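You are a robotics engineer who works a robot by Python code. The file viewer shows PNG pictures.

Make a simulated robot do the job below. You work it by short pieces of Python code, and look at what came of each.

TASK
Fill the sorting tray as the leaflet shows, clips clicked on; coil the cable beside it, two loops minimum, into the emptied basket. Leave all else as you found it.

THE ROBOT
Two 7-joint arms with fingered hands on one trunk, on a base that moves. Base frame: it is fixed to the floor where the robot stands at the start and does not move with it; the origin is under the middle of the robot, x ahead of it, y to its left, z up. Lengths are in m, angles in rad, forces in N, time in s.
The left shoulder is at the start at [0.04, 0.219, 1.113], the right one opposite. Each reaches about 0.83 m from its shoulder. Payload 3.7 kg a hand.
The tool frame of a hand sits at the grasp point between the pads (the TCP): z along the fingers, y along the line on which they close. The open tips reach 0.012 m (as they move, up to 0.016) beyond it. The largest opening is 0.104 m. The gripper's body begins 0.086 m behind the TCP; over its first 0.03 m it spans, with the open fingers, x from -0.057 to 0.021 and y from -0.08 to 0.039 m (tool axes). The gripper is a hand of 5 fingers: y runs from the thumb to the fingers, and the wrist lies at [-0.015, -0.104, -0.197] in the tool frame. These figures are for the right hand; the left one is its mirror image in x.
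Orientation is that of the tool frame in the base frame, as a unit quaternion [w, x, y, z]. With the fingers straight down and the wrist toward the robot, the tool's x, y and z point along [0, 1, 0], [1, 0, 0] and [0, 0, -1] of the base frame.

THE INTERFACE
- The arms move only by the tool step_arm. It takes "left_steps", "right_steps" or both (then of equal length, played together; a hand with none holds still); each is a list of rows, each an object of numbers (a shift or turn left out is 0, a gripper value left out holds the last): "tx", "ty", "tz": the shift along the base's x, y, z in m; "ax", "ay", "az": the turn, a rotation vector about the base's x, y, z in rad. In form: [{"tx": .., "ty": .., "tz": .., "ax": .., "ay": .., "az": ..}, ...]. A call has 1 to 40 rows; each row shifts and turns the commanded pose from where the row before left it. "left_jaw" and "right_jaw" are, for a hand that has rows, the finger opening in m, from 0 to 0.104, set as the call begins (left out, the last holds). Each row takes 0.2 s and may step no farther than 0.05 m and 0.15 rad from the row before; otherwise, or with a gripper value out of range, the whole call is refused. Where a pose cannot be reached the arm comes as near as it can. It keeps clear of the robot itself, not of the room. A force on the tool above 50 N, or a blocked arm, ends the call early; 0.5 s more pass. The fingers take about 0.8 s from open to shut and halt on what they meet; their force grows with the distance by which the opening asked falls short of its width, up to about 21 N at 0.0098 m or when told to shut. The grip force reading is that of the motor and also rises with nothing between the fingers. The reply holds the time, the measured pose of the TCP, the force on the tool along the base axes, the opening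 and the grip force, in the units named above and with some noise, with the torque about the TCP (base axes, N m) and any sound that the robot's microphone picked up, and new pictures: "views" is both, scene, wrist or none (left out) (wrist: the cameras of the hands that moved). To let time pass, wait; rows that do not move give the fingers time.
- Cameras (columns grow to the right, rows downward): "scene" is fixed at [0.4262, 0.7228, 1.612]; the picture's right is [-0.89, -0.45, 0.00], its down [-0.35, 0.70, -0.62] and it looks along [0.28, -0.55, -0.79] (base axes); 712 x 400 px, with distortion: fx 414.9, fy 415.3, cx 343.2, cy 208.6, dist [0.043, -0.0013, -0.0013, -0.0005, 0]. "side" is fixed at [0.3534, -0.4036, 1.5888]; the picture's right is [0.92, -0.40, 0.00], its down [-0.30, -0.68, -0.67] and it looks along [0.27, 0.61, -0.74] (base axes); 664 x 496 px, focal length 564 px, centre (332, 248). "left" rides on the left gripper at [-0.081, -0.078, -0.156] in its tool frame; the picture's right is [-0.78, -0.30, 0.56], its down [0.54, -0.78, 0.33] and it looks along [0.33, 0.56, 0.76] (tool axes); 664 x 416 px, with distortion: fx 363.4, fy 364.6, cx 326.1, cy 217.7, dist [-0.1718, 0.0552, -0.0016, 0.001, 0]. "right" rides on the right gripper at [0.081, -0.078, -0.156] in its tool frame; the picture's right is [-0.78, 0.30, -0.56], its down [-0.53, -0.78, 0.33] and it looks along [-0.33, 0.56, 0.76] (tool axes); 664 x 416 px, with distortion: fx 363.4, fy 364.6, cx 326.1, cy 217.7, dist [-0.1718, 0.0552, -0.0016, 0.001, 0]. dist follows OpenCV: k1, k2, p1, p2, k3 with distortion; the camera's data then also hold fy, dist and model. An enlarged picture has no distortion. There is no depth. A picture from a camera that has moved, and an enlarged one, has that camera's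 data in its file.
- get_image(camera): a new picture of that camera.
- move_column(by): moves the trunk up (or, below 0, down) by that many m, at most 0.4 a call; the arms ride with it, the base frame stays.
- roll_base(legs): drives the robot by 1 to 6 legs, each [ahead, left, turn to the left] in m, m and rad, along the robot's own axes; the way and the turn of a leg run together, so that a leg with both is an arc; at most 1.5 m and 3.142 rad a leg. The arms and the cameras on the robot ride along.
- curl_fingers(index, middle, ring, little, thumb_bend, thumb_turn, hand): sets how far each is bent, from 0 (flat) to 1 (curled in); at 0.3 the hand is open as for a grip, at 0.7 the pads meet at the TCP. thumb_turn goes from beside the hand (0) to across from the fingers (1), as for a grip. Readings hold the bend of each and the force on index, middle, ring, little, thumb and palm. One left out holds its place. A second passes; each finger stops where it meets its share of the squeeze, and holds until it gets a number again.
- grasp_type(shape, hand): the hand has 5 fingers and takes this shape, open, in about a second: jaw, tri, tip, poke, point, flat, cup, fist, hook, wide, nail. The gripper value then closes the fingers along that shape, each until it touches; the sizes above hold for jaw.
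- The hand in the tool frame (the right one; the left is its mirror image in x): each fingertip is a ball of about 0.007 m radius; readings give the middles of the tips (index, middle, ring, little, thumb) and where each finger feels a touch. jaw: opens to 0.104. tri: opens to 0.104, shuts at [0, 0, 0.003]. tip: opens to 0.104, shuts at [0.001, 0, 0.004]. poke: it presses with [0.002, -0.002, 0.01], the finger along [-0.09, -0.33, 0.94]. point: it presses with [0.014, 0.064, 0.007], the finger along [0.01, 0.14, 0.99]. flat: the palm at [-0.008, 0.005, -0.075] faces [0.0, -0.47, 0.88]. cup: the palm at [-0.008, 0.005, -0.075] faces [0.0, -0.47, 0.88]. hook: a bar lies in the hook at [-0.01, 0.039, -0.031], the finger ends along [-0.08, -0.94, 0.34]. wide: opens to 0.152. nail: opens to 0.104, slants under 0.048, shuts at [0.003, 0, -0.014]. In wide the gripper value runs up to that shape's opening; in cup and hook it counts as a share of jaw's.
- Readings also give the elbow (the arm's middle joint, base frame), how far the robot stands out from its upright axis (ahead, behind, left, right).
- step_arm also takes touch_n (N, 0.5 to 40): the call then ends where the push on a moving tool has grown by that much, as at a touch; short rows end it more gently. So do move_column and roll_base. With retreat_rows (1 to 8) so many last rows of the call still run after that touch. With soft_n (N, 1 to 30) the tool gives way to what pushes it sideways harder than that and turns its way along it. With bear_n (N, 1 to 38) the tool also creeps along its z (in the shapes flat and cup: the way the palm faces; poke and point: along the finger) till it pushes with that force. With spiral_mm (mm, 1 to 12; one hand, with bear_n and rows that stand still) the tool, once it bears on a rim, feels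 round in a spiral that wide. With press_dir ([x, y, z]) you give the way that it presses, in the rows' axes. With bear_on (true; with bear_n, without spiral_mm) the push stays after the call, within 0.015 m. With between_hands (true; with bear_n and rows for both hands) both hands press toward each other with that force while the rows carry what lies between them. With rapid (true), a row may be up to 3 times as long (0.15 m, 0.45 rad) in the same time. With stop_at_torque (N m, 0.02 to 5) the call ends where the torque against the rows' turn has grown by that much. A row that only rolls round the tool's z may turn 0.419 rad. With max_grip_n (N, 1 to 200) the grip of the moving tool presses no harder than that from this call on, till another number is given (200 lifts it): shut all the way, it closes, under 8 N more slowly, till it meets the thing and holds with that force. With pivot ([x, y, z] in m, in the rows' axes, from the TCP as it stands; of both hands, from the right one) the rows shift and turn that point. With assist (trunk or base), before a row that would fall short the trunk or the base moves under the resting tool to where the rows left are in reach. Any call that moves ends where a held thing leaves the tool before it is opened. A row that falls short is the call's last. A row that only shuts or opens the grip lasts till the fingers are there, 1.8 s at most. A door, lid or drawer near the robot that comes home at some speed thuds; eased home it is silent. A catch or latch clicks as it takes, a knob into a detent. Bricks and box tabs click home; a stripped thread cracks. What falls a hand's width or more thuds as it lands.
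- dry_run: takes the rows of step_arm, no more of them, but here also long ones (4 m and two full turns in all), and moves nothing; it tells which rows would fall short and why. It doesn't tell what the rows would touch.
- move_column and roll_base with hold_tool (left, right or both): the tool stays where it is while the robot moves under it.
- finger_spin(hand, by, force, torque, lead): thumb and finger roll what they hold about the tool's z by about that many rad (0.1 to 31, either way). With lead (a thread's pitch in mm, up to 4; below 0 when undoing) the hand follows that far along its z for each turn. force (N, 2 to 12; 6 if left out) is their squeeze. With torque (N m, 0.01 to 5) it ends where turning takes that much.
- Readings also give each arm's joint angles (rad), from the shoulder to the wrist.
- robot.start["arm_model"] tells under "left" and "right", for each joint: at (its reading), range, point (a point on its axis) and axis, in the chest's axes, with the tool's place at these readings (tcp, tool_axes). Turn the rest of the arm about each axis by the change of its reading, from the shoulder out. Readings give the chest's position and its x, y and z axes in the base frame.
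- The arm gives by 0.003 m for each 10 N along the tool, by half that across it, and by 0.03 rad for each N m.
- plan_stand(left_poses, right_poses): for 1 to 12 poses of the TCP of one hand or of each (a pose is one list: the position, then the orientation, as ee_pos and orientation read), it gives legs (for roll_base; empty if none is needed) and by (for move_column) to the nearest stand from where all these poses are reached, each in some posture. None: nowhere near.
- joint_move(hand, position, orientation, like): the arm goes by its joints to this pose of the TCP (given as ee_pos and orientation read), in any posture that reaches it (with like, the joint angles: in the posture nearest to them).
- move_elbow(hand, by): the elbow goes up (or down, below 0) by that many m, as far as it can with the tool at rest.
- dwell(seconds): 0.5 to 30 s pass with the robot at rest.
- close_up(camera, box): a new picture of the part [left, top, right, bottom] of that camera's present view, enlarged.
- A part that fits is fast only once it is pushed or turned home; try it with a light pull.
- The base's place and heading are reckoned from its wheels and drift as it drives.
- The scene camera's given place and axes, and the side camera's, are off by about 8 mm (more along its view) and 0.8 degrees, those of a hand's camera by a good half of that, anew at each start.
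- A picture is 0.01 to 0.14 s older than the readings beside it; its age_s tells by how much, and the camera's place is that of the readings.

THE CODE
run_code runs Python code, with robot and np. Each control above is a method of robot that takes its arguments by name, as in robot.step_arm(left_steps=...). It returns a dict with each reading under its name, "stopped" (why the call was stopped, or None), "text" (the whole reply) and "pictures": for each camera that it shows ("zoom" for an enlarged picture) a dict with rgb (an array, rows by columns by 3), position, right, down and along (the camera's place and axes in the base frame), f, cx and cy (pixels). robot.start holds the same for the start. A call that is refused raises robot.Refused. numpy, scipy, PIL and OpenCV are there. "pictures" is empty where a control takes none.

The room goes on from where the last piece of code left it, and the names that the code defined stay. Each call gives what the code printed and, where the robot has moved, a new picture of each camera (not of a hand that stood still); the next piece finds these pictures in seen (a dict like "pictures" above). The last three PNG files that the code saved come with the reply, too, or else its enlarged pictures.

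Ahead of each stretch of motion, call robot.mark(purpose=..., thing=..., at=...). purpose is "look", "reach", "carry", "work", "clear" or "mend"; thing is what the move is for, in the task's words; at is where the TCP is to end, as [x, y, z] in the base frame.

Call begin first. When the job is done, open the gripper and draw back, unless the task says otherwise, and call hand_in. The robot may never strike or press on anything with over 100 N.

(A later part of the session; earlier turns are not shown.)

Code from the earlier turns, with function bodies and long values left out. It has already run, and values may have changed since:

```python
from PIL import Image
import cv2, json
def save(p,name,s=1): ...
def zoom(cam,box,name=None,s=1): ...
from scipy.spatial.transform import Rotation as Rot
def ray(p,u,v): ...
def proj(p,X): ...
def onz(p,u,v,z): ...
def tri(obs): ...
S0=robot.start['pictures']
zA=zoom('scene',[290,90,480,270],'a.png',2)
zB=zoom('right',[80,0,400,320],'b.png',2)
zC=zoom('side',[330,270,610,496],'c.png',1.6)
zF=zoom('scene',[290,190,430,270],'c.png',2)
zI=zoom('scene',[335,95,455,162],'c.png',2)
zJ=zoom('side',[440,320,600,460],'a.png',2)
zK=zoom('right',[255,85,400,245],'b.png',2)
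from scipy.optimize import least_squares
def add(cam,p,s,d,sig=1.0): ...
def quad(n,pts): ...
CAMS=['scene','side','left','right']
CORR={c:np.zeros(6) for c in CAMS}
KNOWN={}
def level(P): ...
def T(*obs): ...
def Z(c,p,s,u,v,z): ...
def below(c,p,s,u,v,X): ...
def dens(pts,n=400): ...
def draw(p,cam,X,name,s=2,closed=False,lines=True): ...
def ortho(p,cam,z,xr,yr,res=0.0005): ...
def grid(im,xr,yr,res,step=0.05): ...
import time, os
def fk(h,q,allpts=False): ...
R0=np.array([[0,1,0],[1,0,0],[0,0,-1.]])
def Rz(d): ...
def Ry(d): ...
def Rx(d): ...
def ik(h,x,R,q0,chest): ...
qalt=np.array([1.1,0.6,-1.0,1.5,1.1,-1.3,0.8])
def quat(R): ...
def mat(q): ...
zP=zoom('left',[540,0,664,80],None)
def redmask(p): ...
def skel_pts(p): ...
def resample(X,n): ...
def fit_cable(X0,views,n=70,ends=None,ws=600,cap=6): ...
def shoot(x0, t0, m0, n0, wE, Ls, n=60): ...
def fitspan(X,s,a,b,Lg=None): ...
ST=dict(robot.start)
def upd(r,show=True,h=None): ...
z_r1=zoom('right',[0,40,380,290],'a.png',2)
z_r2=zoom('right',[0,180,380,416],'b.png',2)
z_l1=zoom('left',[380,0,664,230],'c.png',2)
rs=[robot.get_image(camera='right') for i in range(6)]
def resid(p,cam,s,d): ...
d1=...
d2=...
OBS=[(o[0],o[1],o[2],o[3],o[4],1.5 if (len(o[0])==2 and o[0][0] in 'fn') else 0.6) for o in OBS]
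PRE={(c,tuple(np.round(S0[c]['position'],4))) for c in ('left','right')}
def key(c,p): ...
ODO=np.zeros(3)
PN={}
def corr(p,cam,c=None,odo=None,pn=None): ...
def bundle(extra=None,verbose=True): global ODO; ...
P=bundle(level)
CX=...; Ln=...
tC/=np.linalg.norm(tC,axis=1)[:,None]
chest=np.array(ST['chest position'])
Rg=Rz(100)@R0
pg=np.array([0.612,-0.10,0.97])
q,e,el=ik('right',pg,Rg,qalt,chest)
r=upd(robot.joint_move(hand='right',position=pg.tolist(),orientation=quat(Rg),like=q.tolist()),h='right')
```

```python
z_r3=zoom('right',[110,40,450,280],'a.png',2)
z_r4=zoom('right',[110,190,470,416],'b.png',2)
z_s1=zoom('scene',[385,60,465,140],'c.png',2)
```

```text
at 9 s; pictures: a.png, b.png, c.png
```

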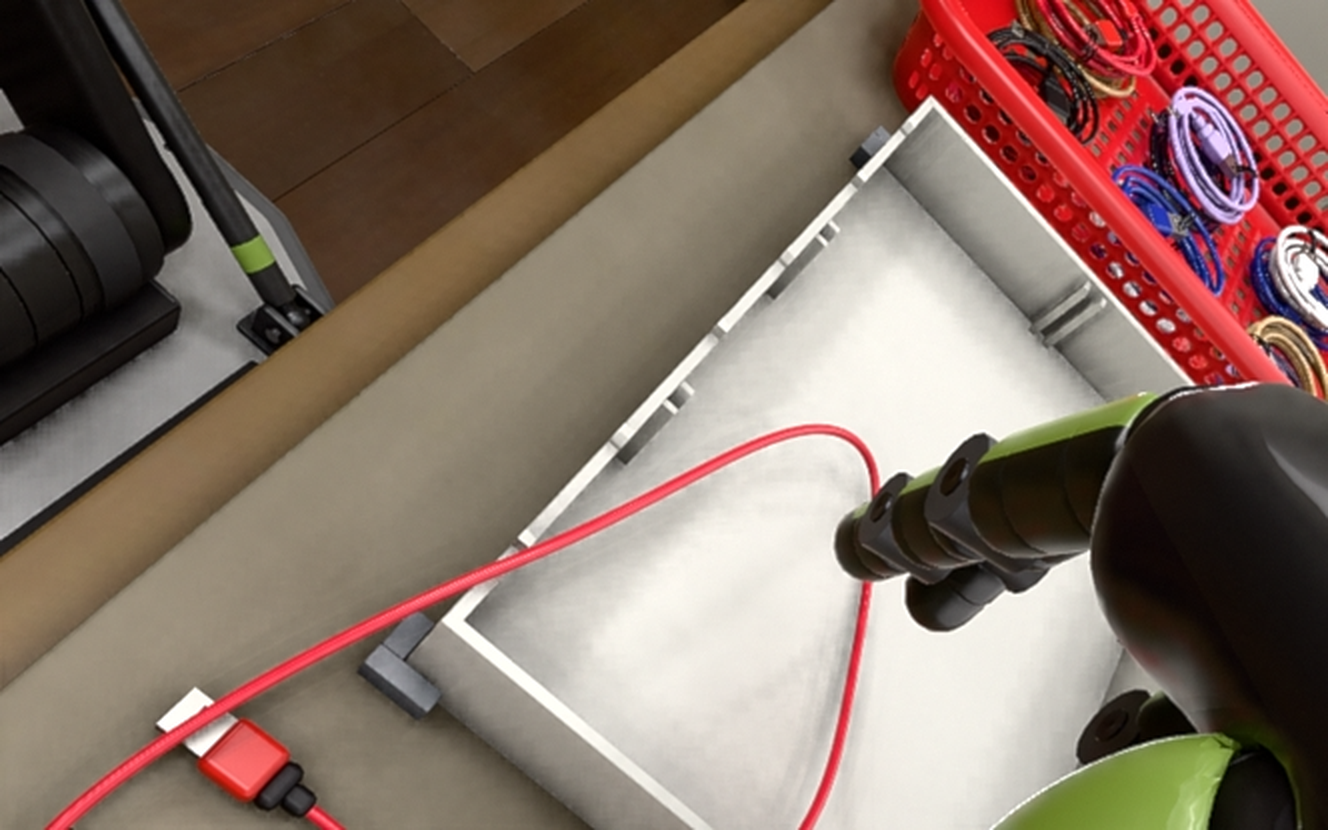

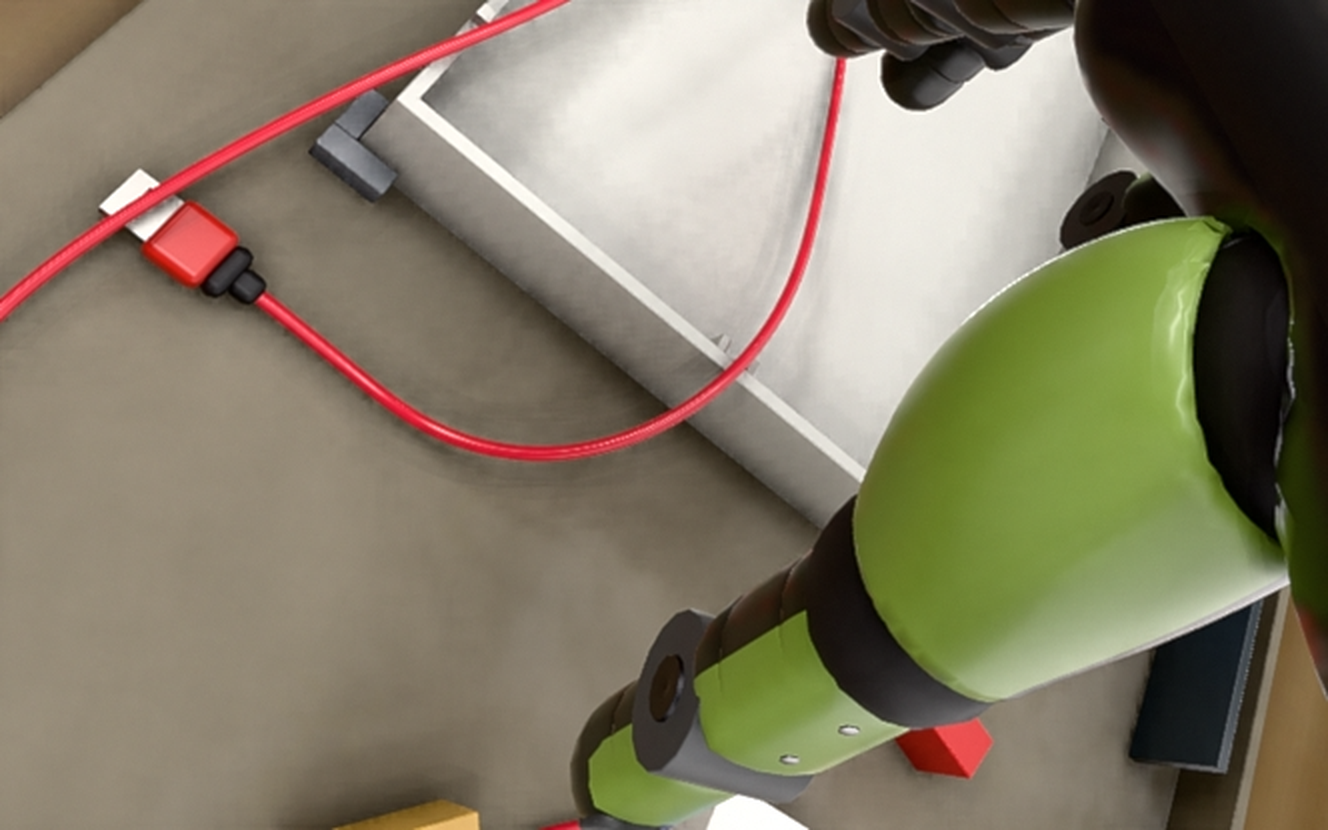

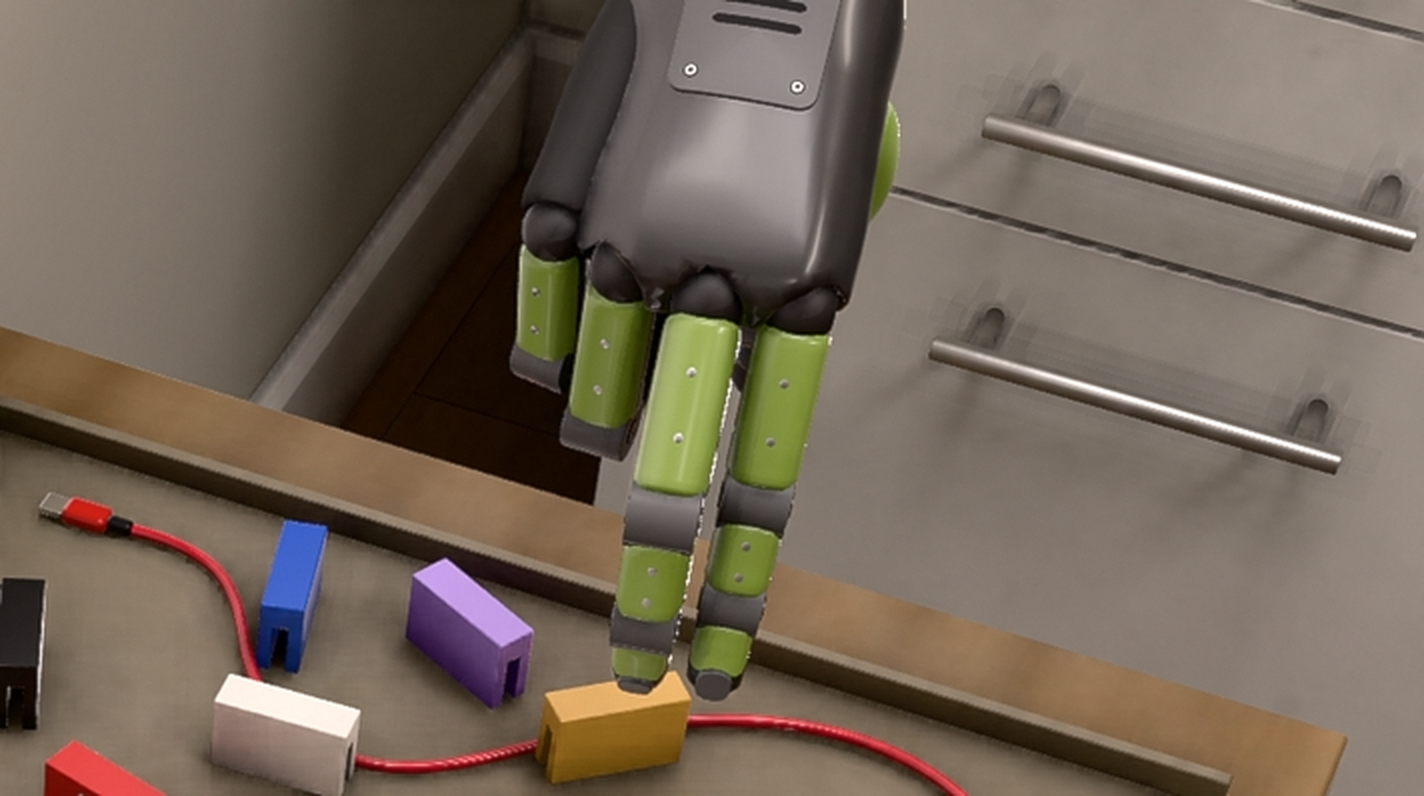

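```python
d3=dict(NL=(933,96),NR=(441,620)); d4=dict(NR=(397,97),redC=(992,742),lgR=(1224,771),goldA=(445,800),goldB=(477,811),whiteA=(716,808))
resid(z_r3,'right',2,d3); resid(z_r4,'right',2,d4)
def tips(h,st=None):
    st=st or ST; return np.array(st[h+'_ee_pos'])+np.array(st[h+'_fingertips'])@mat(st[h+'_orientation']).T
def drawballs(p,cam,X,name,rad=.007,s=2,extra=[]):
    im=cv2.resize(np.asarray(p['rgb']).astype(np.uint8),None,fx=s,fy=s,interpolation=cv2.INTER_CUBIC); q=corr(p,cam)
    for x in X:
        uv=proj(q,x)[0]*s-.5; rr=q['f']*s*rad/((x-q['position'])@q['along'])
        if np.abs(uv).max()<5000: cv2.circle(im,tuple(np.round(uv*16).astype(int).tolist()),int(rr*16),(0,255,255),1,cv2.LINE_AA,4)
    for Xi in extra:
        uv=proj(q,Xi)*s-0.5; cv2.polylines(im,[np.round(np.clip(uv,-9e3,9e3)*16).astype(np.int32)],False,(0,255,0),1,cv2.LINE_AA,4)
    Image.fromarray(im).save(name)
add('right',z_r3,2,d3,.6); add('right',z_r4,2,{k:d4[k] for k in ['NR','redC','lgR']},.6)
P=bundle(level)
resid(z_r3,'right',2,d3); resid(z_r4,'right',2,d4)
drawballs(z_r4,'right',tips('right'),'a.png',extra=[CX]); drawballs(z_s1,'scene',tips('right'),'b.png')
z_s2=zoom('side',[370,265,450,345]); drawballs(z_s2,'side',tips('right'),'c.png')
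```

```text
NL [ 1.  -8.9  0. ]; NR [ 0.1 -8.9  0. ]; 
NR [ 0.1 -8.6  0. ]; redC [3.6 2.2 0. ]; lgR [ 1.6 -9.   0. ]; goldA [ -7.1 -10.3   0. ]; goldB [-7.7  0.1  0. ]; whiteA [  1.3 -15.4   0. ]; 
rms 1.7281749882386706
big ('redC', 'right') [-14.8113  25.3949]
big ('lgR', 'right') [ 0.9322 -3.4429]
scene [ 0.      0.0004 -0.0129  0.0048 -0.0006 -0.006 ] sd [0.003  0.0028 0.005  0.002  0.0023 0.0024]
side [-0.0024  0.0052  0.0028 -0.0061 -0.0004  0.0065] sd [0.002  0.0027 0.0032 0.0022 0.0025 0.0023]
left [-0.0003 -0.0028 -0.0011  0.0063 -0.0068  0.0005] sd [0.0022 0.0022 0.0024 0.0035 0.0041 0.0034]
right [ 0.0026 -0.0003  0.0093 -0.0016 -0.0056 -0.0023] sd [0.0017 0.0012 0.0022 0.0021 0.0024 0.0024]
odo [-0.0007 -0.0033 -0.002 ]
FL [0.7566 0.2655 0.8512] [0.0011 0.0016 0.003 ]
FR [ 0.7584 -0.0531  0.8514] [0.0007 0.0007 0.0031]
NL [0.543  0.2631 0.8511] [0.0013 0.0015 0.0031]
NR [ 0.5453 -0.0558  0.8514] [0.0009 0.0007 0.0031]
NL [0.2 0.2 0. ]; NR [-0.1 -0.3  0. ]; 
NR [-0.1 -0.   0. ]; redC [2.3 9.6 0. ]; lgR [-0.1 -1.3  0. ]; goldA [-7.7 -2.4  0. ]; goldB [-8.4  8.1  0. ]; whiteA [ 0.4 -7.6  0. ];
at 9 s; pictures: a.png, b.png, c.png
```

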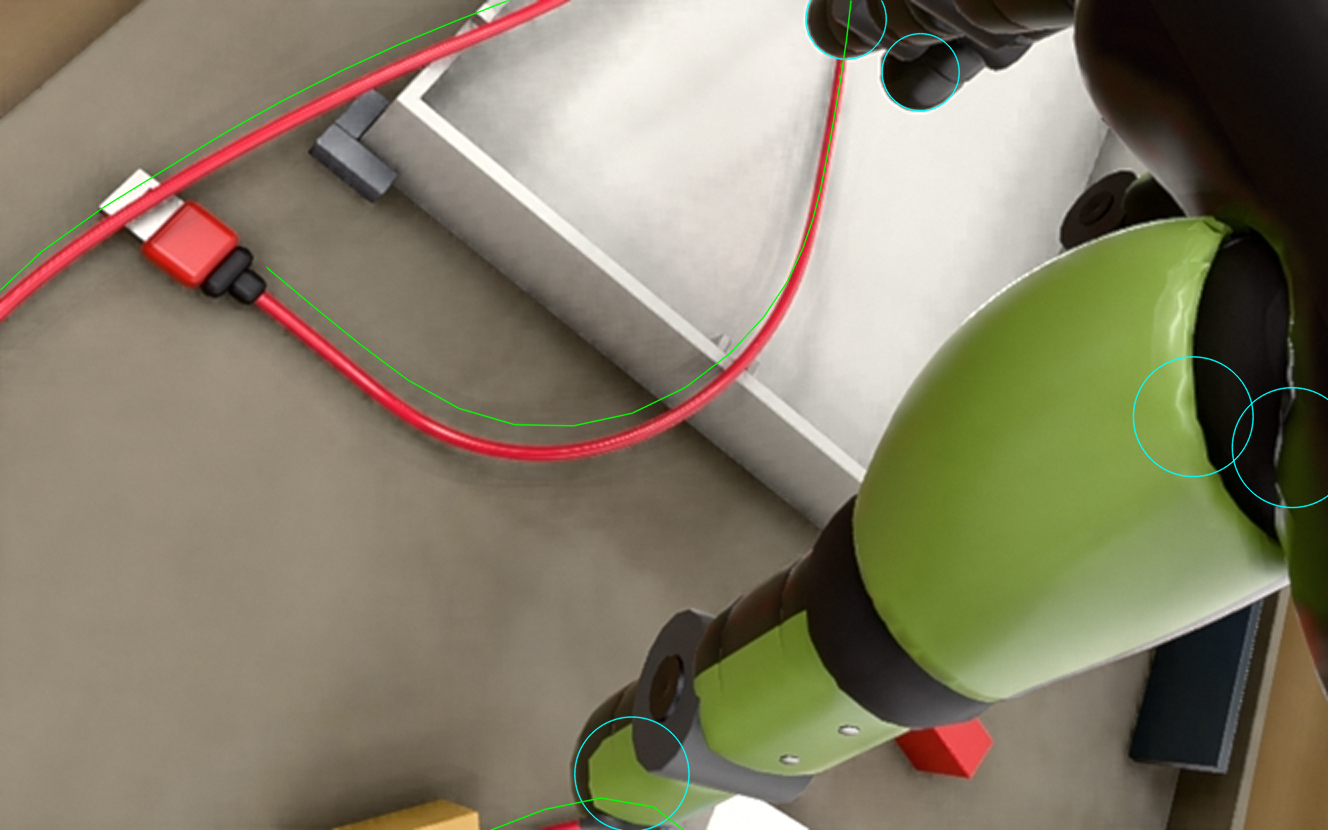

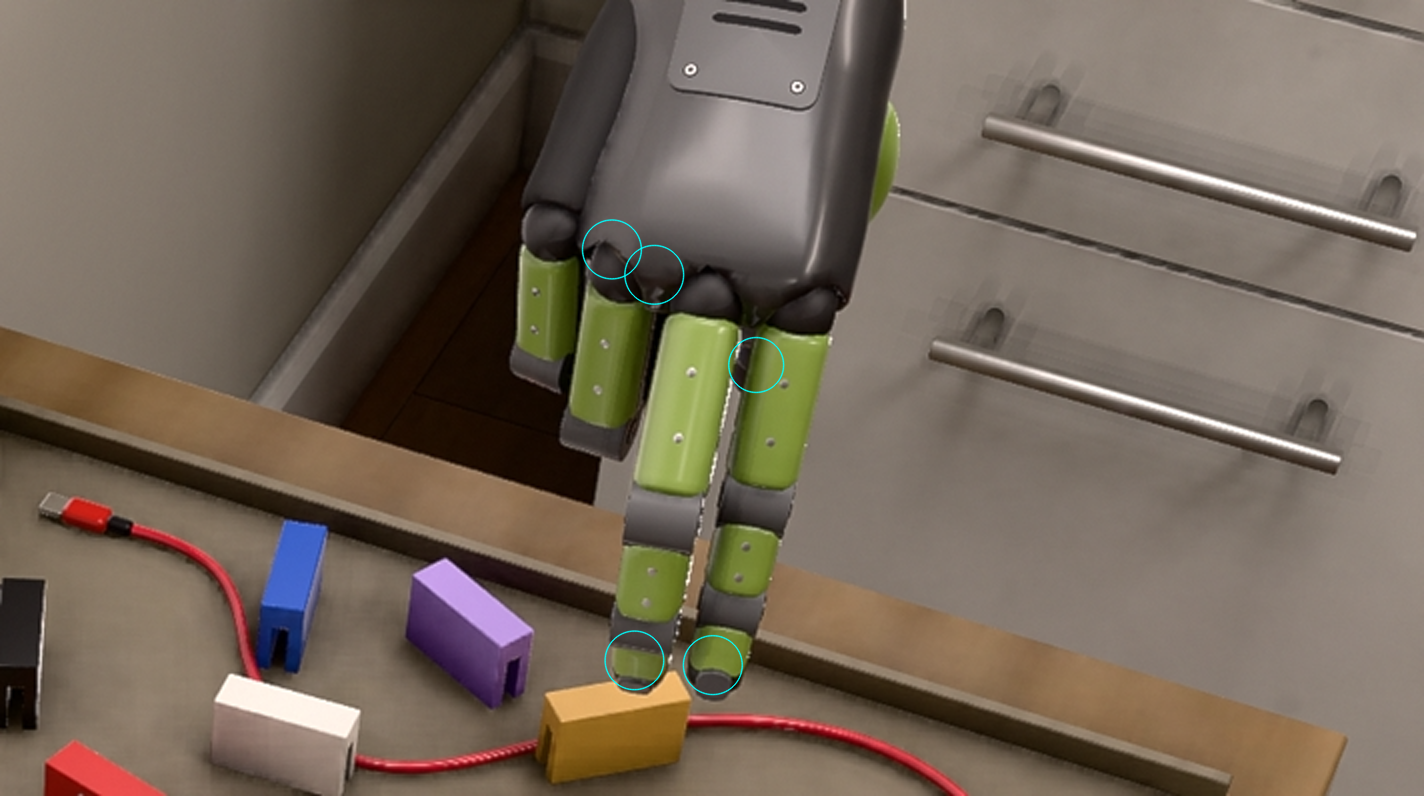

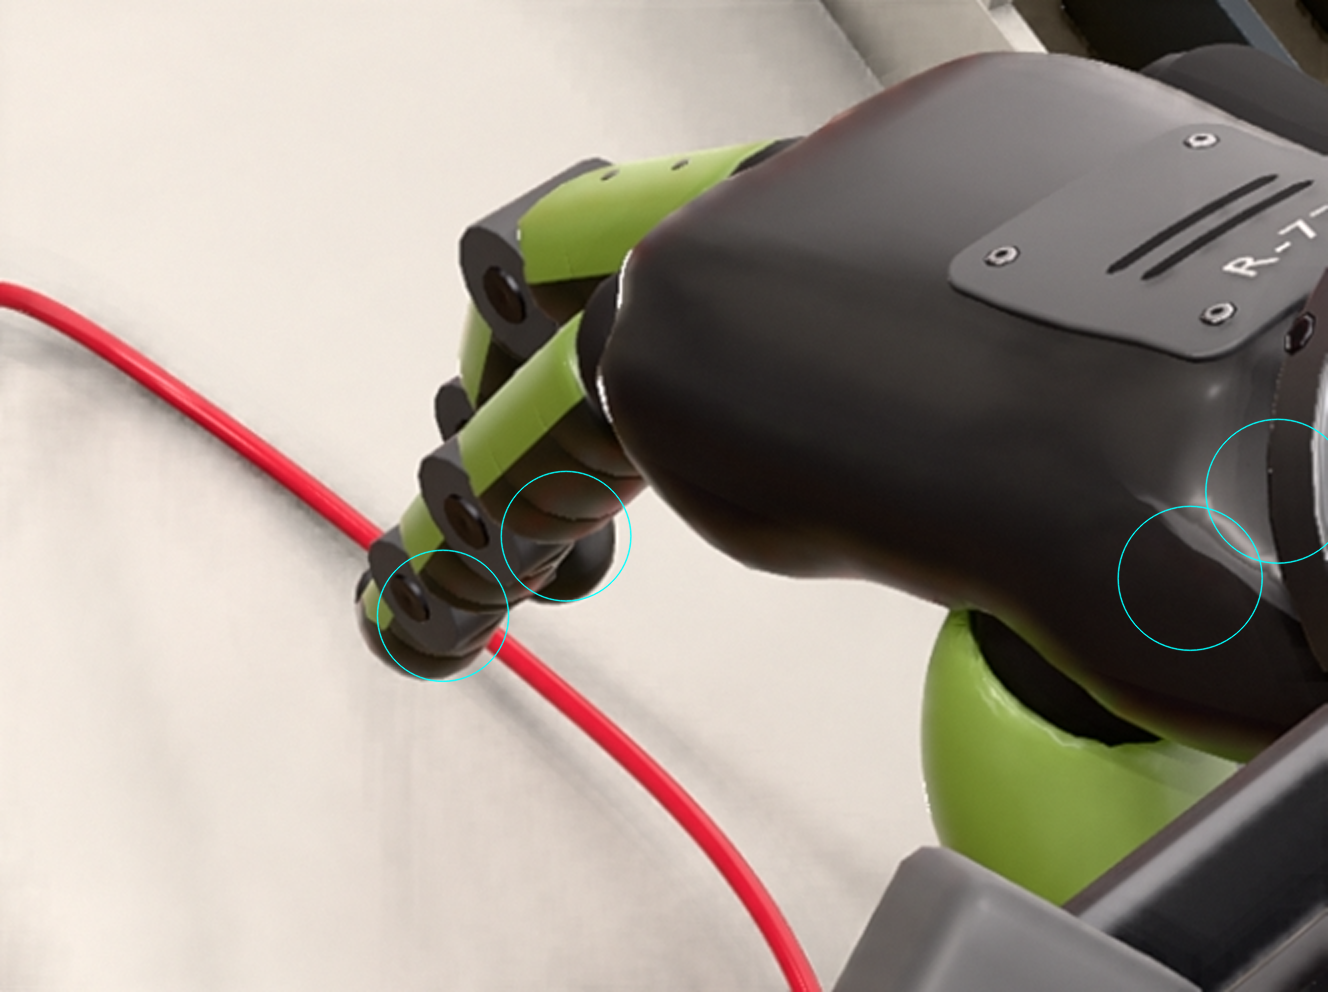

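```python
OBS=[o for o in OBS if not (o[0]=='redC' and o[2] is z_r4)]
add('right',z_r4,2,dict(redB=(992,742),redC=(970,779),goldB=(477,811),ti1=(847,17),tm1=(920,72),tt1=(628,772)),1.0)
OBS=[o for o in OBS if not (o[0]=='goldB' and o[2] is z_r4)]
add('side',z_s2,2,dict(ti1=(424,615),tm1=(552,538)),2.0); add('scene',z_s1,2,dict(ti1=(716,669),tm1=(640,664)),1.5)
tp=tips('right')
for n,i in (('ti1',0),('tm1',1),('tt1',4)): KNOWN[n]=(tp[i],0.0006); P[n]=tp[i]
P=bundle(level)
resid(z_r4,'right',2,dict(redB=(992,742),redC=(970,779),goldA=(477,811),goldD=(445,800)))
def cable_ends(): return np.array([T(('right',zK,2,831,355),('side',zJ,2,1013,623),('scene',zI,2,378,219))[0],T(('right',zB,2,665,657),('side',zC,1.6,204,503),('scene',zA,2,945,327),('right',z_r4,2,260,297))[0]])
ce=cable_ends(); print(ce, T(('scene',zI,2,203,94),('right',zK,2,938,280)))
CX,Ln=fit_cable(CX+(ce-CX[[0,-1]]).mean(0),[('scene',zA),('right',zB),('side',zC),('left',zP),('scene',zF),('right',z_r2),('right',z_r3),('right',z_r4)],ends=ce)
tC=np.gradient(CX,axis=0); tC/=np.linalg.norm(tC,axis=1)[:,None]
for i in range(60,70): print(round(i/69*Ln,3),CX[i],round(np.degrees(np.arctan2(tC[i,1],tC[i,0]))%360),round(np.degrees(np.arcsin(tC[i,2]))))
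```

```text
rms 0.5581110878773349
scene [ 0.0013  0.0009 -0.0107  0.0061 -0.0012 -0.0073] sd [0.0027 0.002  0.0037 0.0019 0.0022 0.0022]
side [ 0.0007  0.0036  0.0018 -0.0083 -0.0033  0.0069] sd [0.0017 0.0017 0.0023 0.0016 0.0023 0.0021]
left [ 0.0001 -0.0033 -0.0012  0.006  -0.0052 -0.0002] sd [0.002  0.0017 0.0016 0.0033 0.0038 0.0033]
right [ 0.0026 -0.0004  0.0098 -0.002  -0.0037 -0.0043] sd [0.0006 0.0007 0.001  0.0019 0.0019 0.0022]
odo [-0.0001 -0.0031 -0.0024]
FL [0.7567 0.2644 0.8513] [0.001  0.0012 0.0008]
FR [ 0.7591 -0.0539  0.8516] [0.0006 0.0005 0.0008]
NL [0.5434 0.2622 0.8514] [0.001  0.0011 0.0008]
NR [ 0.5461 -0.0562  0.8518] [0.0005 0.0005 0.0008]
redB [-0.8 -0.1  0. ]; redC [-0.2 -0.1  0. ]; goldA [-0.3  0.5  0. ]; goldD [22.1 24.7  0. ]; 
[[ 0.813  -0.2066  0.8135]
 [ 0.5537 -0.0999  0.8138]] (array([ 0.8761, -0.2346,  0.8114]), [0.0002574615787266724, 0.00025746157872672497])
0.863 [ 0.6515 -0.0572  0.8521] 255 -6
0.877 [ 0.6471 -0.0705  0.8492] 246 -17
0.892 [ 0.6406 -0.0819  0.8436] 234 -28
0.906 [ 0.6322 -0.0908  0.8361] 220 -34
0.921 [ 0.6224 -0.0971  0.8277] 204 -33
0.935 [ 0.6105 -0.1003  0.8205] 188 -23
0.949 [ 0.5968 -0.1008  0.8166] 180 -10
0.964 [ 0.5824 -0.1005  0.8156] 179 -2
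0.978 [ 0.568  -0.1002  0.8154] 179 -1
0.992 [ 0.5537 -0.0999  0.8151] 179 -1
at 9 s; pictures: none, as the robot has not moved
```

```python
ZM=0.8113
import scipy.linalg as sla
class Rod:
    def __init__(s,X,Lg=.075,gj=.8,mu=.8,plugs=((.028,.18),(.04,.45)),floor=None,caps=(),walls=None,tw0=0,damp=1.0,roll=0.0,visc=0.02):
        s.x=X.copy(); s.N=N=len(X); s.v=np.zeros_like(X); e=np.diff(X,axis=0); s.l=np.linalg.norm(e,axis=1); s.t=e/s.l[:,None]
        s.S=np.r_[0,np.cumsum(s.l)]; s.EI=Lg**3; s.GJ=gj*s.EI; s.mu=mu; s.r=.0018; s.floor=floor or (lambda x: np.full(len(x),ZM)); s.caps=list(caps); s.walls=walls; s.damp=damp; s.visc=visc
        s.w=np.r_[s.l/2,0]+np.r_[0,s.l/2]; s.lv=(s.l[1:]+s.l[:-1])/2; s.kb=s.EI/s.lv; s.roll=np.full(N,roll)
        for (pl,pw),d in zip(plugs,(s.S,s.S[-1]-s.S)):
            m=d<=pl+1e-3; s.w[m]+=pw*.1*1/m.sum()*10*0.5; s.kb[(d<pl-4e-3)[1:-1]]*=30; s.roll[m]=.004
        s.th=np.zeros(N-1); s.m=np.full(N-2,0.)+tw0*s.lv/gj
        D=np.zeros((N-1,N)); D[np.arange(N-1),np.arange(N-1)]=-1/s.l; D[np.arange(N-1),np.arange(1,N)]=1/s.l
        B=np.diff(D,axis=0); s.Kb=np.kron(B.T@(s.kb[:,None]*B),np.eye(3)); s.slip=np.zeros((N,2)); s.sroll=np.zeros(N); s.ss={}; s.grips={}; s.time=0
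        s.iu=np.triu_indices(N-1,4)
    def grip(s,name,sv,pos,R):
        i=int(np.searchsorted(s.S,sv))-1; s.grips[name]=dict(i=i,loc=(s.x[i:i+2]-pos)@R,R=R.copy(),pos=np.array(pos),th=s.th[i])
    def step(s,dt,poses={},nit=5):
        N=s.N; n=3*N; x0=s.x; t0=s.t; M=np.repeat(s.w/9.81,3); xt=x0+dt*s.v; x=xt.copy(); th=s.th.copy(); th0=s.th
        for k,(pos,R) in poses.items():
            g=s.grips[k]; g['th']+=Rot.from_matrix(R@g['R'].T).as_rotvec()@t0[g['i']]; g['R']=R; g['pos']=np.array(pos)
        def tw(x):
            e=np.diff(x,axis=0); le=np.linalg.norm(e,axis=1); t=e/le[:,None]
            def ar(a,b,c): return 2*np.arctan2((a*np.cross(b,c)).sum(1),1+(a*b).sum(1)+(b*c).sum(1)+(c*a).sum(1))
            return e,le,t,s.m+ar(t0[:-1],t0[1:],t[1:])+ar(t0[:-1],t[1:],t[:-1])
        I=np.arange(N); E=np.arange(N-1); V=np.arange(N-2); fl=s.floor(x0)+s.r
        mid=(x0[1:]+x0[:-1])/2; dd=np.linalg.norm(mid[s.iu[0]]-mid[s.iu[1]],axis=1); near=dd<s.l.mean()*1.15; pa,pb=s.iu[0][near],s.iu[1][near]
        cp=[]
        for c,(A,Bc,rc) in enumerate(s.caps):
            u=np.clip((mid-A)@(Bc-A)/((Bc-A)@(Bc-A)),0,1); cp+=[(i,c) for i in np.nonzero(np.linalg.norm(mid-A-u[:,None]*(Bc-A),axis=1)<s.l.mean()*.6+rc+.006)[0]]
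        def cc(p1,q1,p2,q2):
            d1=q1-p1; d2=q2-p2; r=p1-p2; a=(d1*d1).sum(1); e=(d2*d2).sum(1); f=(d2*r).sum(1); c=(d1*r).sum(1); b=(d1*d2).sum(1)
            u=np.clip((b*f-c*e)/(a*e-b*b+1e-14),0,1); v=np.clip((b*u+f)/e,0,1); u=np.clip((b*v-c)/a,0,1); d=p1+u[:,None]*d1-p2-v[:,None]*d2; return u,v,d
        con=[]
        if len(pa):
            u,v,d=cc(x0[pa],x0[pa+1],x0[pb],x0[pb+1]); dn=np.linalg.norm(d,axis=1)
            for k in np.nonzero(dn<2*s.r+.004)[0]: con.append(((pa[k],pb[k]),[pa[k],pa[k]+1,pb[k],pb[k]+1],np.array([1-u[k],u[k],v[k]-1,-v[k]]),d[k]/(dn[k]+1e-12),dn[k]-2*s.r))
        if cp:
            ii=np.array([c[0] for c in cp]); A=np.array([s.caps[c[1]][0] for c in cp]); Bc=np.array([s.caps[c[1]][1] for c in cp]); rc=np.array([s.caps[c[1]][2] for c in cp])
            u,v,d=cc(x0[ii],x0[ii+1],A,Bc); dn=np.linalg.norm(d,axis=1)
            for k in np.nonzero(dn<rc+s.r+.005)[0]: con.append((('c',)+cp[k],[ii[k],ii[k]+1],np.array([1-u[k],u[k]]),d[k]/(dn[k]+1e-12),dn[k]-s.r-rc[k]))
        if s.walls:
            gap,nw=s.walls(x0)
            for k in np.nonzero(gap<s.r+.005)[0]: con.append((('w',k),[k],np.array([1.]),nw[k],gap[k]-s.r))
        if con:
            Wc=np.zeros((len(con),N))
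            for k,c in enumerate(con): Wc[k,c[1]]=c[2]
            nc=np.array([c[3] for c in con]); gc=np.array([c[4] for c in con]); sc=np.array([s.ss.get(c[0],np.zeros(3)) for c in con]); Jn=(Wc[:,:,None]*nc[:,None,:]).reshape(len(con),n)
        tn=np.r_[t0[:1],t0[1:]+t0[:-1],t0[-1:]]; tn/=np.linalg.norm(tn,axis=1)[:,None]; lat=np.stack([-tn[:,1],tn[:,0]],1)*s.r; ei=np.minimum(I,N-2); kn=300.; eps=1e-4
        for it in range(nit):
            H=np.zeros((n+N-1,n+N-1)); g=np.zeros(n+N-1); xf=x.ravel(); dx=(x-x0)
            H[:n,:n]=s.Kb*(1+s.visc/dt); g[:n]=s.Kb@(xf+s.visc/dt*dx.ravel())+M*(xf-xt.ravel())/dt**2+s.damp*M*dx.ravel()/dt; H[np.arange(n),np.arange(n)]+=M/dt**2+s.damp*M/dt; g[2:n:3]+=s.w
            e,le,t,m=tw(x); ks=3e3; f=ks*(le-s.l); Js=np.zeros((N-1,N,3)); Js[E,E]=-t; Js[E,E+1]=t; Js=Js.reshape(N-1,n); H[:n,:n]+=ks*Js.T@Js; g[:n]+=Js.T@f
            kg=np.clip(f,0,3)/le
            for c in range(3):
                a=3*E+c; H[a,a]+=kg; H[a+3,a+3]+=kg; H[a,a+3]-=kg; H[a+3,a]-=kg
            kb=2*np.cross(t[:-1],t[1:])/(1+(t[:-1]*t[1:]).sum(1))[:,None]; Jt=np.zeros((N-2,N,3)); a=kb/(2*le[:-1,None]); b=kb/(2*le[1:,None]); Jt[V,V]=-a; Jt[V,V+1]=a-b; Jt[V,V+2]=b
            Jth=np.zeros((N-2,N-1)); Jth[V,V]=-1; Jth[V,V+1]=1; Jt=np.hstack([Jt.reshape(N-2,n),Jth]); kt=s.GJ/s.lv; H+=Jt.T@(kt[:,None]*Jt); g+=Jt.T@(kt*(np.diff(th)+m))
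            H[n+E,n+E]+=2e-6/dt; g[n:]+=2e-6/dt*(th-th0)
            pen=fl-x[:,2]; act=pen>0; Nf=kn*pen*act; H[3*I+2,3*I+2]+=kn*act; g[3*I+2]-=Nf
            Nn=np.minimum(Nf,(s.Nf*1.5+.03) if hasattr(s,'Nf') else 1)
            d=s.slip+dx[:,:2]+lat*(th-th0)[ei][:,None]; kf=s.mu*Nn/np.maximum(np.linalg.norm(d,axis=1),eps)
            Jf=np.zeros((N,2,n+N-1)); Jf[I,0,3*I]=1; Jf[I,1,3*I+1]=1; Jf[I,0,n+ei]=lat[:,0]; Jf[I,1,n+ei]=lat[:,1]; Jf=Jf[act].reshape(-1,n+N-1); k2=np.repeat(kf[act],2); H+=Jf.T@(k2[:,None]*Jf); g+=Jf.T@(k2*d[act].ravel())
            dr=s.sroll+(th-th0)[ei]; kr=s.roll*Nn/np.maximum(np.abs(dr),.02); np.add.at(H,(n+ei,n+ei),kr); np.add.at(g,n+ei,kr*dr)
            if con:
                dc=Wc@dx; pc=-(gc+(dc*nc).sum(1)); ac=pc>0; Nc=kn*pc*ac; H[:n,:n]+=kn*Jn[ac].T@Jn[ac]; g[:n]-=Jn.T@Nc
                dt_=sc+dc; dt_-=nc*(dt_*nc).sum(1)[:,None]; kc=s.mu*np.minimum(Nc,.3)/np.maximum(np.linalg.norm(dt_,axis=1),eps)
                H[:n,:n]+=np.kron(Wc.T@(kc[:,None]*Wc),np.eye(3))-Jn.T@(kc[:,None]*Jn); g[:n]+=(Wc.T@(kc[:,None]*dt_)).ravel()
            for gg in s.grips.values():
                i=gg['i']; a=np.arange(3*i,3*i+6); H[a,a]+=2e3; g[a]+=2e3*(x[i:i+2]-(gg['pos']+gg['loc']@gg['R'].T)).ravel(); H[n+i,n+i]+=1; g[n+i]+=th[i]-gg['th']
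            dq=-sla.solve(H,g,assume_a='sym',check_finite=False); x=x+dq[:n].reshape(N,3); th=th+dq[n:]
            if np.abs(dq[:n]).max()<2e-6: break
        e,le,t,m=tw(x); dx=x-x0; Nf=kn*np.maximum(fl-x[:,2],0); s.Nf=Nf
        d=s.slip+dx[:,:2]+lat*(th-th0)[ei][:,None]; s.slip=d*np.minimum(1,eps/(np.linalg.norm(d,axis=1)+1e-12))[:,None]*(Nf>0)[:,None]
        s.sroll=np.clip(s.sroll+(th-th0)[ei],-.02,.02)*(Nf>0); s.ss={}
        if con:
            dt_=sc+Wc@dx; dt_-=nc*(dt_*nc).sum(1)[:,None]; dt_*=np.minimum(1,eps/(np.linalg.norm(dt_,axis=1)+1e-12))[:,None]
            s.ss={c[0]:dt_[k] for k,c in enumerate(con) if ac[k]}
        s.v=dx/dt; s.x=x; s.t=t; s.m=m; s.th=th; s.time+=dt
    def twist(s): return (np.diff(s.th)+s.m).sum()/2/np.pi
def plot3(shapes,name,extra=[],xr=(.35,.95),yr=(-.3,.62),zr=(.78,1.4),sc=1000):
    W=int((yr[1]-yr[0])*sc); H1=int((xr[1]-xr[0])*sc); H2=int((zr[1]-zr[0])*sc*.6); im=np.full((H1+H2,W,3),255,np.uint8)
    import colorsys
    for k,X in enumerate(list(extra)+list(shapes)):
        j=k-len(extra); col=(150,150,150) if j<0 else tuple(int(220*c) for c in colorsys.hsv_to_rgb(.75*(1-j/max(1,len(shapes)-1)),1,1))
        X=np.array(X); th=2 if j==len(shapes)-1 else 1
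        cv2.polylines(im,[np.stack([(yr[1]-X[:,1])*sc,(xr[1]-X[:,0])*sc],1).astype(np.int32)],False,col,th,cv2.LINE_AA)
        cv2.polylines(im,[np.stack([(yr[1]-X[:,1])*sc,H1+(zr[1]-X[:,2])*sc*.6],1).astype(np.int32)],False,col,th,cv2.LINE_AA)
    if name: Image.fromarray(im).save(name)
    return im
src=open(__file__).read() if '__file__' in globals() and False else None
CXz=CX.copy(); CXz[:,2]=np.maximum(CXz[:,2]-.002*(CXz[:,2]<.817),ZM+.0018)
t0_=np.array([1,0,0.]); Xf=np.vstack([CXz[0]+.028*t0_,CXz,CXz[-1]-.04*t0_]); X54,_=resample(Xf,54)
tray=[P[k] for k in ['FL','FR','NR','NL','FL']]; trayc=np.mean(tray[:4],0)
rimc=[(tray[i]+np.sign(trayc-tray[i])*[.002,.002,0]-[0,0,.002],tray[i+1]+np.sign(trayc-tray[i+1])*[.002,.002,0]-[0,0,.002],.002) for i in range(4)]
SCN=[np.array(tray)]+[np.array([P[c+l] for l in 'ABCDA']) for c in ['red','black','white','blue','purple','gold']]+[np.array([[.46,-.29,.807],[.46,.6,.807]]),np.array([[.486,-.235,ZM],[.486,.55,ZM]])]
def floorT(x): return np.where((x[:,0]>.548)&(x[:,0]<.755)&(x[:,1]>-.05)&(x[:,1]<.26),ZM+.0036,ZM)
out=[]
t_=time.time()
for Lg,tw0,mu in [(.075,0,.8),(.075,-10,.8),(.06,-10,.8),(.09,-10,.8)]:
    rod=Rod(X54,Lg=Lg,tw0=tw0,mu=mu,caps=rimc,floor=floorT,damp=10)
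    for i in range(80): rod.step(.02)
    out.append(rod.x.copy()); print(Lg,tw0,np.abs(rod.x-X54).max(),rod.twist(),time.time()-t_)
plot3(out,'a.png',SCN+[X54],zr=(.78,1.0));
```

```text
0.075 0 0.02229495669380921 -0.15322961847127362 0.49231719970703125
0.075 -10 0.024366363375831174 -0.320044396709579 1.1498892307281494
0.06 -10 0.022729968231042702 -0.7135077305385795 1.819727897644043
0.09 -10 0.03477577608102489 -0.17432361852938552 2.2510569095611572
at 9 s; pictures: a.png
```

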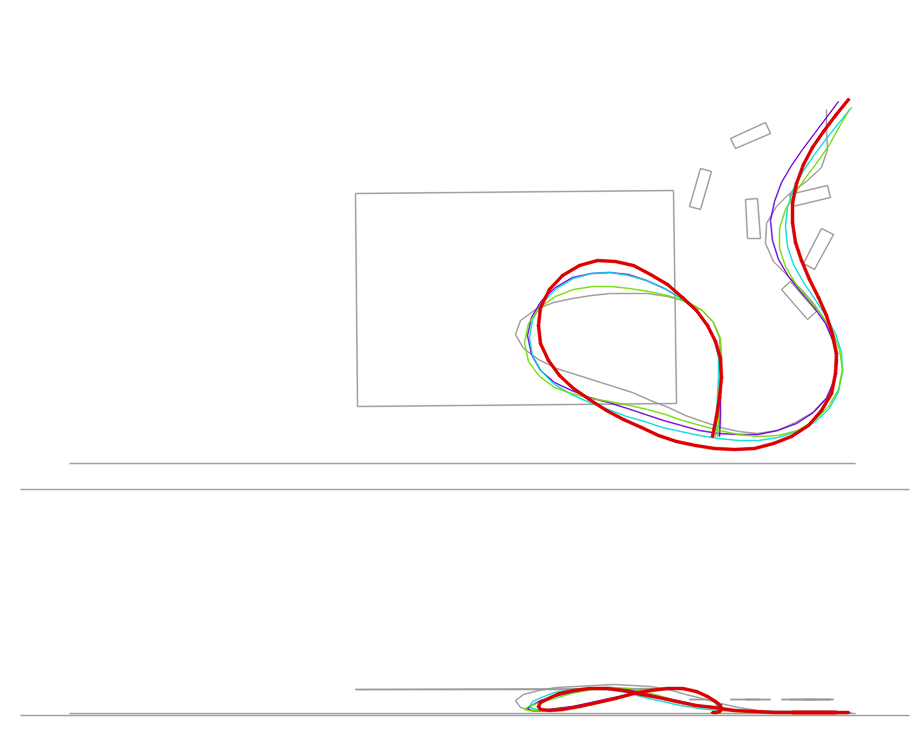

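```python
from scipy.interpolate import CubicSpline, PchipInterpolator
from scipy.spatial.transform import Slerp, RotationSpline
def tool(yaw,tilt_y=0,tilt_x=0):
    # yaw about base z; then turns about the tool's own y and x (deg)
    return Rz(yaw)@R0@Ry(tilt_y)@Rx(tilt_x)
def path(wps,v=0.15,w=0.5,acc=0.35,dt=0.2,end_v=0.0,start_v=0.0):
    """wps: [(pos,R),...] -> smooth list of poses, one per row"""
    Pp=np.array([p for p,_ in wps],float); Rs=Rot.from_matrix(np.array([R for _,R in wps]))
    d=np.maximum(np.linalg.norm(np.diff(Pp,axis=0),axis=1),(Rs[1:]*Rs[:-1].inv()).magnitude()*v/w); d=np.maximum(d,1e-5); u=np.r_[0,np.cumsum(d)]
    fp=PchipInterpolator(u,Pp); rv=(Rs*Rs[0].inv()).as_rotvec()
    if np.linalg.norm(rv,axis=1).max()<2.9:
        frv=PchipInterpolator(u,rv); fr=lambda t: Rot.from_rotvec(frv(t))*Rs[0]
    else: fr=Slerp(u,Rs)
    uu=np.linspace(0,u[-1],600); pp=fp(uu); rr=fr(uu)
    ds=np.maximum(np.linalg.norm(np.diff(pp,axis=0),axis=1),(rr[1:]*rr[:-1].inv()).magnitude()*v/w)+1e-9; S=np.r_[0,np.cumsum(ds)]; Sm=(S[1:]+S[:-1])/2
    vv=np.minimum(v,np.minimum(np.sqrt(start_v**2+2*acc*Sm),np.sqrt(end_v**2+2*acc*(S[-1]-Sm)))); Tt=np.r_[0,np.cumsum(ds/vv)]
    n=max(1,int(np.ceil(Tt[-1]/dt))); un=np.interp(np.linspace(0,Tt[-1],n+1),Tt,uu); un[-1]=u[-1]
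    return [(fp(a),fr(a).as_matrix()) for a in un]
def simpath(rod,name,poses,dt=.02,every=5,hold=0):
    out=[]
    for k in range(1,len(poses)):
        (p0,Ra),(p1,Rb)=poses[k-1],poses[k]; rv=Rot.from_matrix(Rb@Ra.T).as_rotvec(); m=int(round(.2/dt))
        for j in range(1,m+1): rod.step(dt,{name:(p0+(p1-p0)*j/m,Rot.from_rotvec(rv*j/m).as_matrix()@Ra)})
        if k%every==0: out.append(rod.x.copy())
    for j in range(hold): rod.step(dt)
    out.append(rod.x.copy()); return out
gp=np.array([0.6224,-0.097,0.828]); gR=tool(114,-20,-10); print(gR)
wps=[(gp,gR),(gp+[.025,.005,.03],gR),([.645,0.0,.99],tool(100,-10,-5)),([.60,.09,1.14],tool(70)),([.51,.16,1.17],tool(35)),([.492,.27,1.02],tool(15,0,0)),([.492,.35,.85],Rx(20)@tool(5))]
ims=[]
for Lg,tw0,mu in [(.075,-10,.8),(.055,0,.8)]:
    rod=Rod(X54,Lg=Lg,tw0=tw0,mu=mu,caps=rimc,floor=floorT,damp=3)
    for i in range(50): rod.step(.02)
    i=np.argmin(np.linalg.norm(rod.x-gp,axis=1)); rod.grip('r',rod.S[i]+.001,gp,gR)
    o=simpath(rod,'r',path(wps,v=.15),every=4,hold=20); print(rod.twist()); rod.grips={}
    for i in range(80): rod.step(.02)
    ims.append(plot3(o+[rod.x],None,SCN,sc=750)); print(rod.twist())
Image.fromarray(np.hstack(ims)).save('a.png')
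```

```text
[[-0.8585 -0.4548  0.2371]
 [-0.3822  0.8755  0.2956]
 [-0.342   0.1632 -0.9254]]
-0.2847896368087985
-0.2653012406625668
-0.7146978824786179
-0.3030139628315325
at 9 s; pictures: a.png
```

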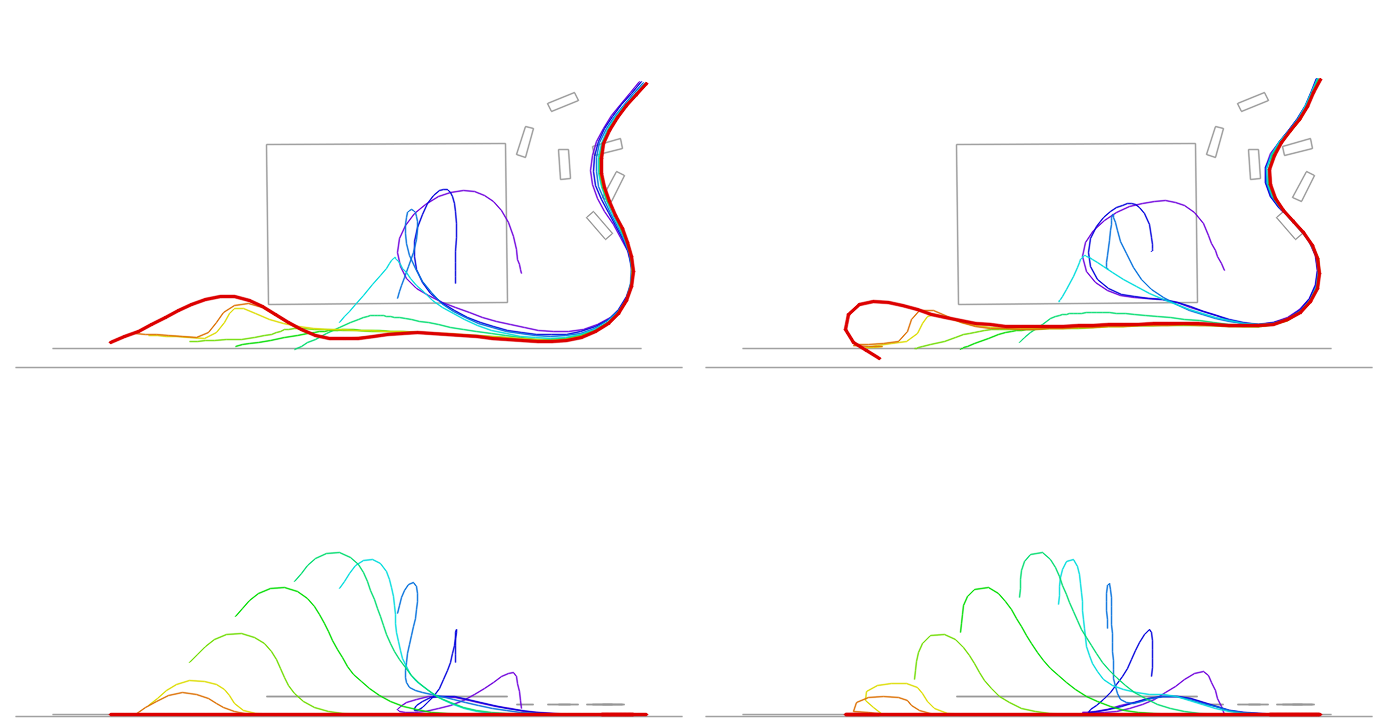

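```python
CMD={'right':(pg.copy(),Rg.copy()),'left':(np.array(ST['left_ee_pos']),mat(ST['left_orientation']))}
def meas(h): return np.array(ST[h+'_ee_pos']),mat(ST[h+'_orientation'])
def rows_of(poses):
    rows=[]
    for (p0,Ra),(p1,Rb) in zip(poses[:-1],poses[1:]):
        d=np.array(p1)-np.array(p0); a=Rot.from_matrix(Rb@Ra.T).as_rotvec()
        rows.append(dict(tx=float(d[0]),ty=float(d[1]),tz=float(d[2]),ax=float(a[0]),ay=float(a[1]),az=float(a[2])))
    return rows
def plan(h,wps,still=0,**kw):
    poses=path([CMD[h]]+[(np.array(p,float),R) for p,R in wps],**kw); return poses+[poses[-1]]*still
def run(h,poses,jaw=None,show=True,**kw):
    rows=rows_of(poses); r=None
    for k in range(0,len(rows),40):
        a={h+'_steps':rows[k:k+40]}
        if jaw is not None and k==0: a[h+'_jaw']=jaw
        r=upd(robot.step_arm(**a,**kw),show=show and k+40>=len(rows),h=h)
        if r.get('stopped'):
            if not show or k+40<len(rows): upd(r,h=h)
            CMD[h]=meas(h); return r
    CMD[h]=(np.array(poses[-1][0]),poses[-1][1])
    if any(k in kw for k in ('bear_n','soft_n')): CMD[h]=meas(h)
    m=meas(h); e=(m[0]-CMD[h][0])*1000; ea=np.degrees(Rot.from_matrix(m[1]@CMD[h][1].T).as_rotvec())
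    if show or np.linalg.norm(e)>3: print('   err mm',np.round(e,1),'deg',np.round(ea,2))
    return r
def go(h,wps,jaw=None,v=.15,w=.6,acc=.35,still=0,end_v=0,start_v=0,**kw): return run(h,plan(h,wps,still=still,v=v,w=w,acc=acc,end_v=end_v,start_v=start_v),jaw,**kw)
def dry(h,wps,**kw):
    poses=plan(h,wps,**kw); st=int(np.ceil(len(poses)/40)); poses=poses[:-1:st]+[poses[-1]]
    print(robot.dry_run(**{h+'_steps':rows_of(poses)})['text'])
def grip(h,jaw,n=1,**kw): return run(h,[CMD[h]]*(n+1),jaw,**kw)
zt=gR[:,2]
dry('right',[(gp-.04*zt,gR),(gp,gR)]+wps[1:])
r=go('right',[(gp-.04*zt+[0,0,.005],gR)],jaw=.022)
print(r['right_fingertips'])
z1=zoom('right',[180,130,480,330]); drawballs(z1,'right',tips('right')[[0,1,4]],'a.png',extra=[CX])
z2=zoom('scene',[385,105,465,185],'b.png',1.6)
```

```text
every row is in reach
right fingertips at the last pose, as now bent (base frame): [[0.549, 0.364, 0.852], [0.551, 0.348, 0.845], [0.486, 0.307, 0.893], [0.487, 0.295, 0.895], [0.432, 0.346, 0.846]]
right t 11.6 pos [0.613, -0.1077, 0.8689] rpy [-20.   -9.5 117.3] F [-0.1, 0.3, -0.1] M [0.0, 0.0, 0.0] gap 0.0226 g 0.1 [0.0, 0.1, 0.1, 0.0, 0.1, 0.0] q [ 1.02  1.12 -1.05  1.51  2.2  -1.41 -1.88]
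  | right joints allow a turn about the tool's z of: [1.222, -1.745]
   err mm [ 0.1  1.1 -1.1] deg [-0.04  0.28 -0.06]
[[0.0077, 0.0177, 0.0036], [-0.0082, 0.0179, 0.0035], [-0.0251, -0.0087, -0.0552], [-0.0359, -0.0081, -0.0605], [0.0004, -0.0186, 0.0035]]
at 12 s; pictures: scene, right, side, a.png, b.png
```

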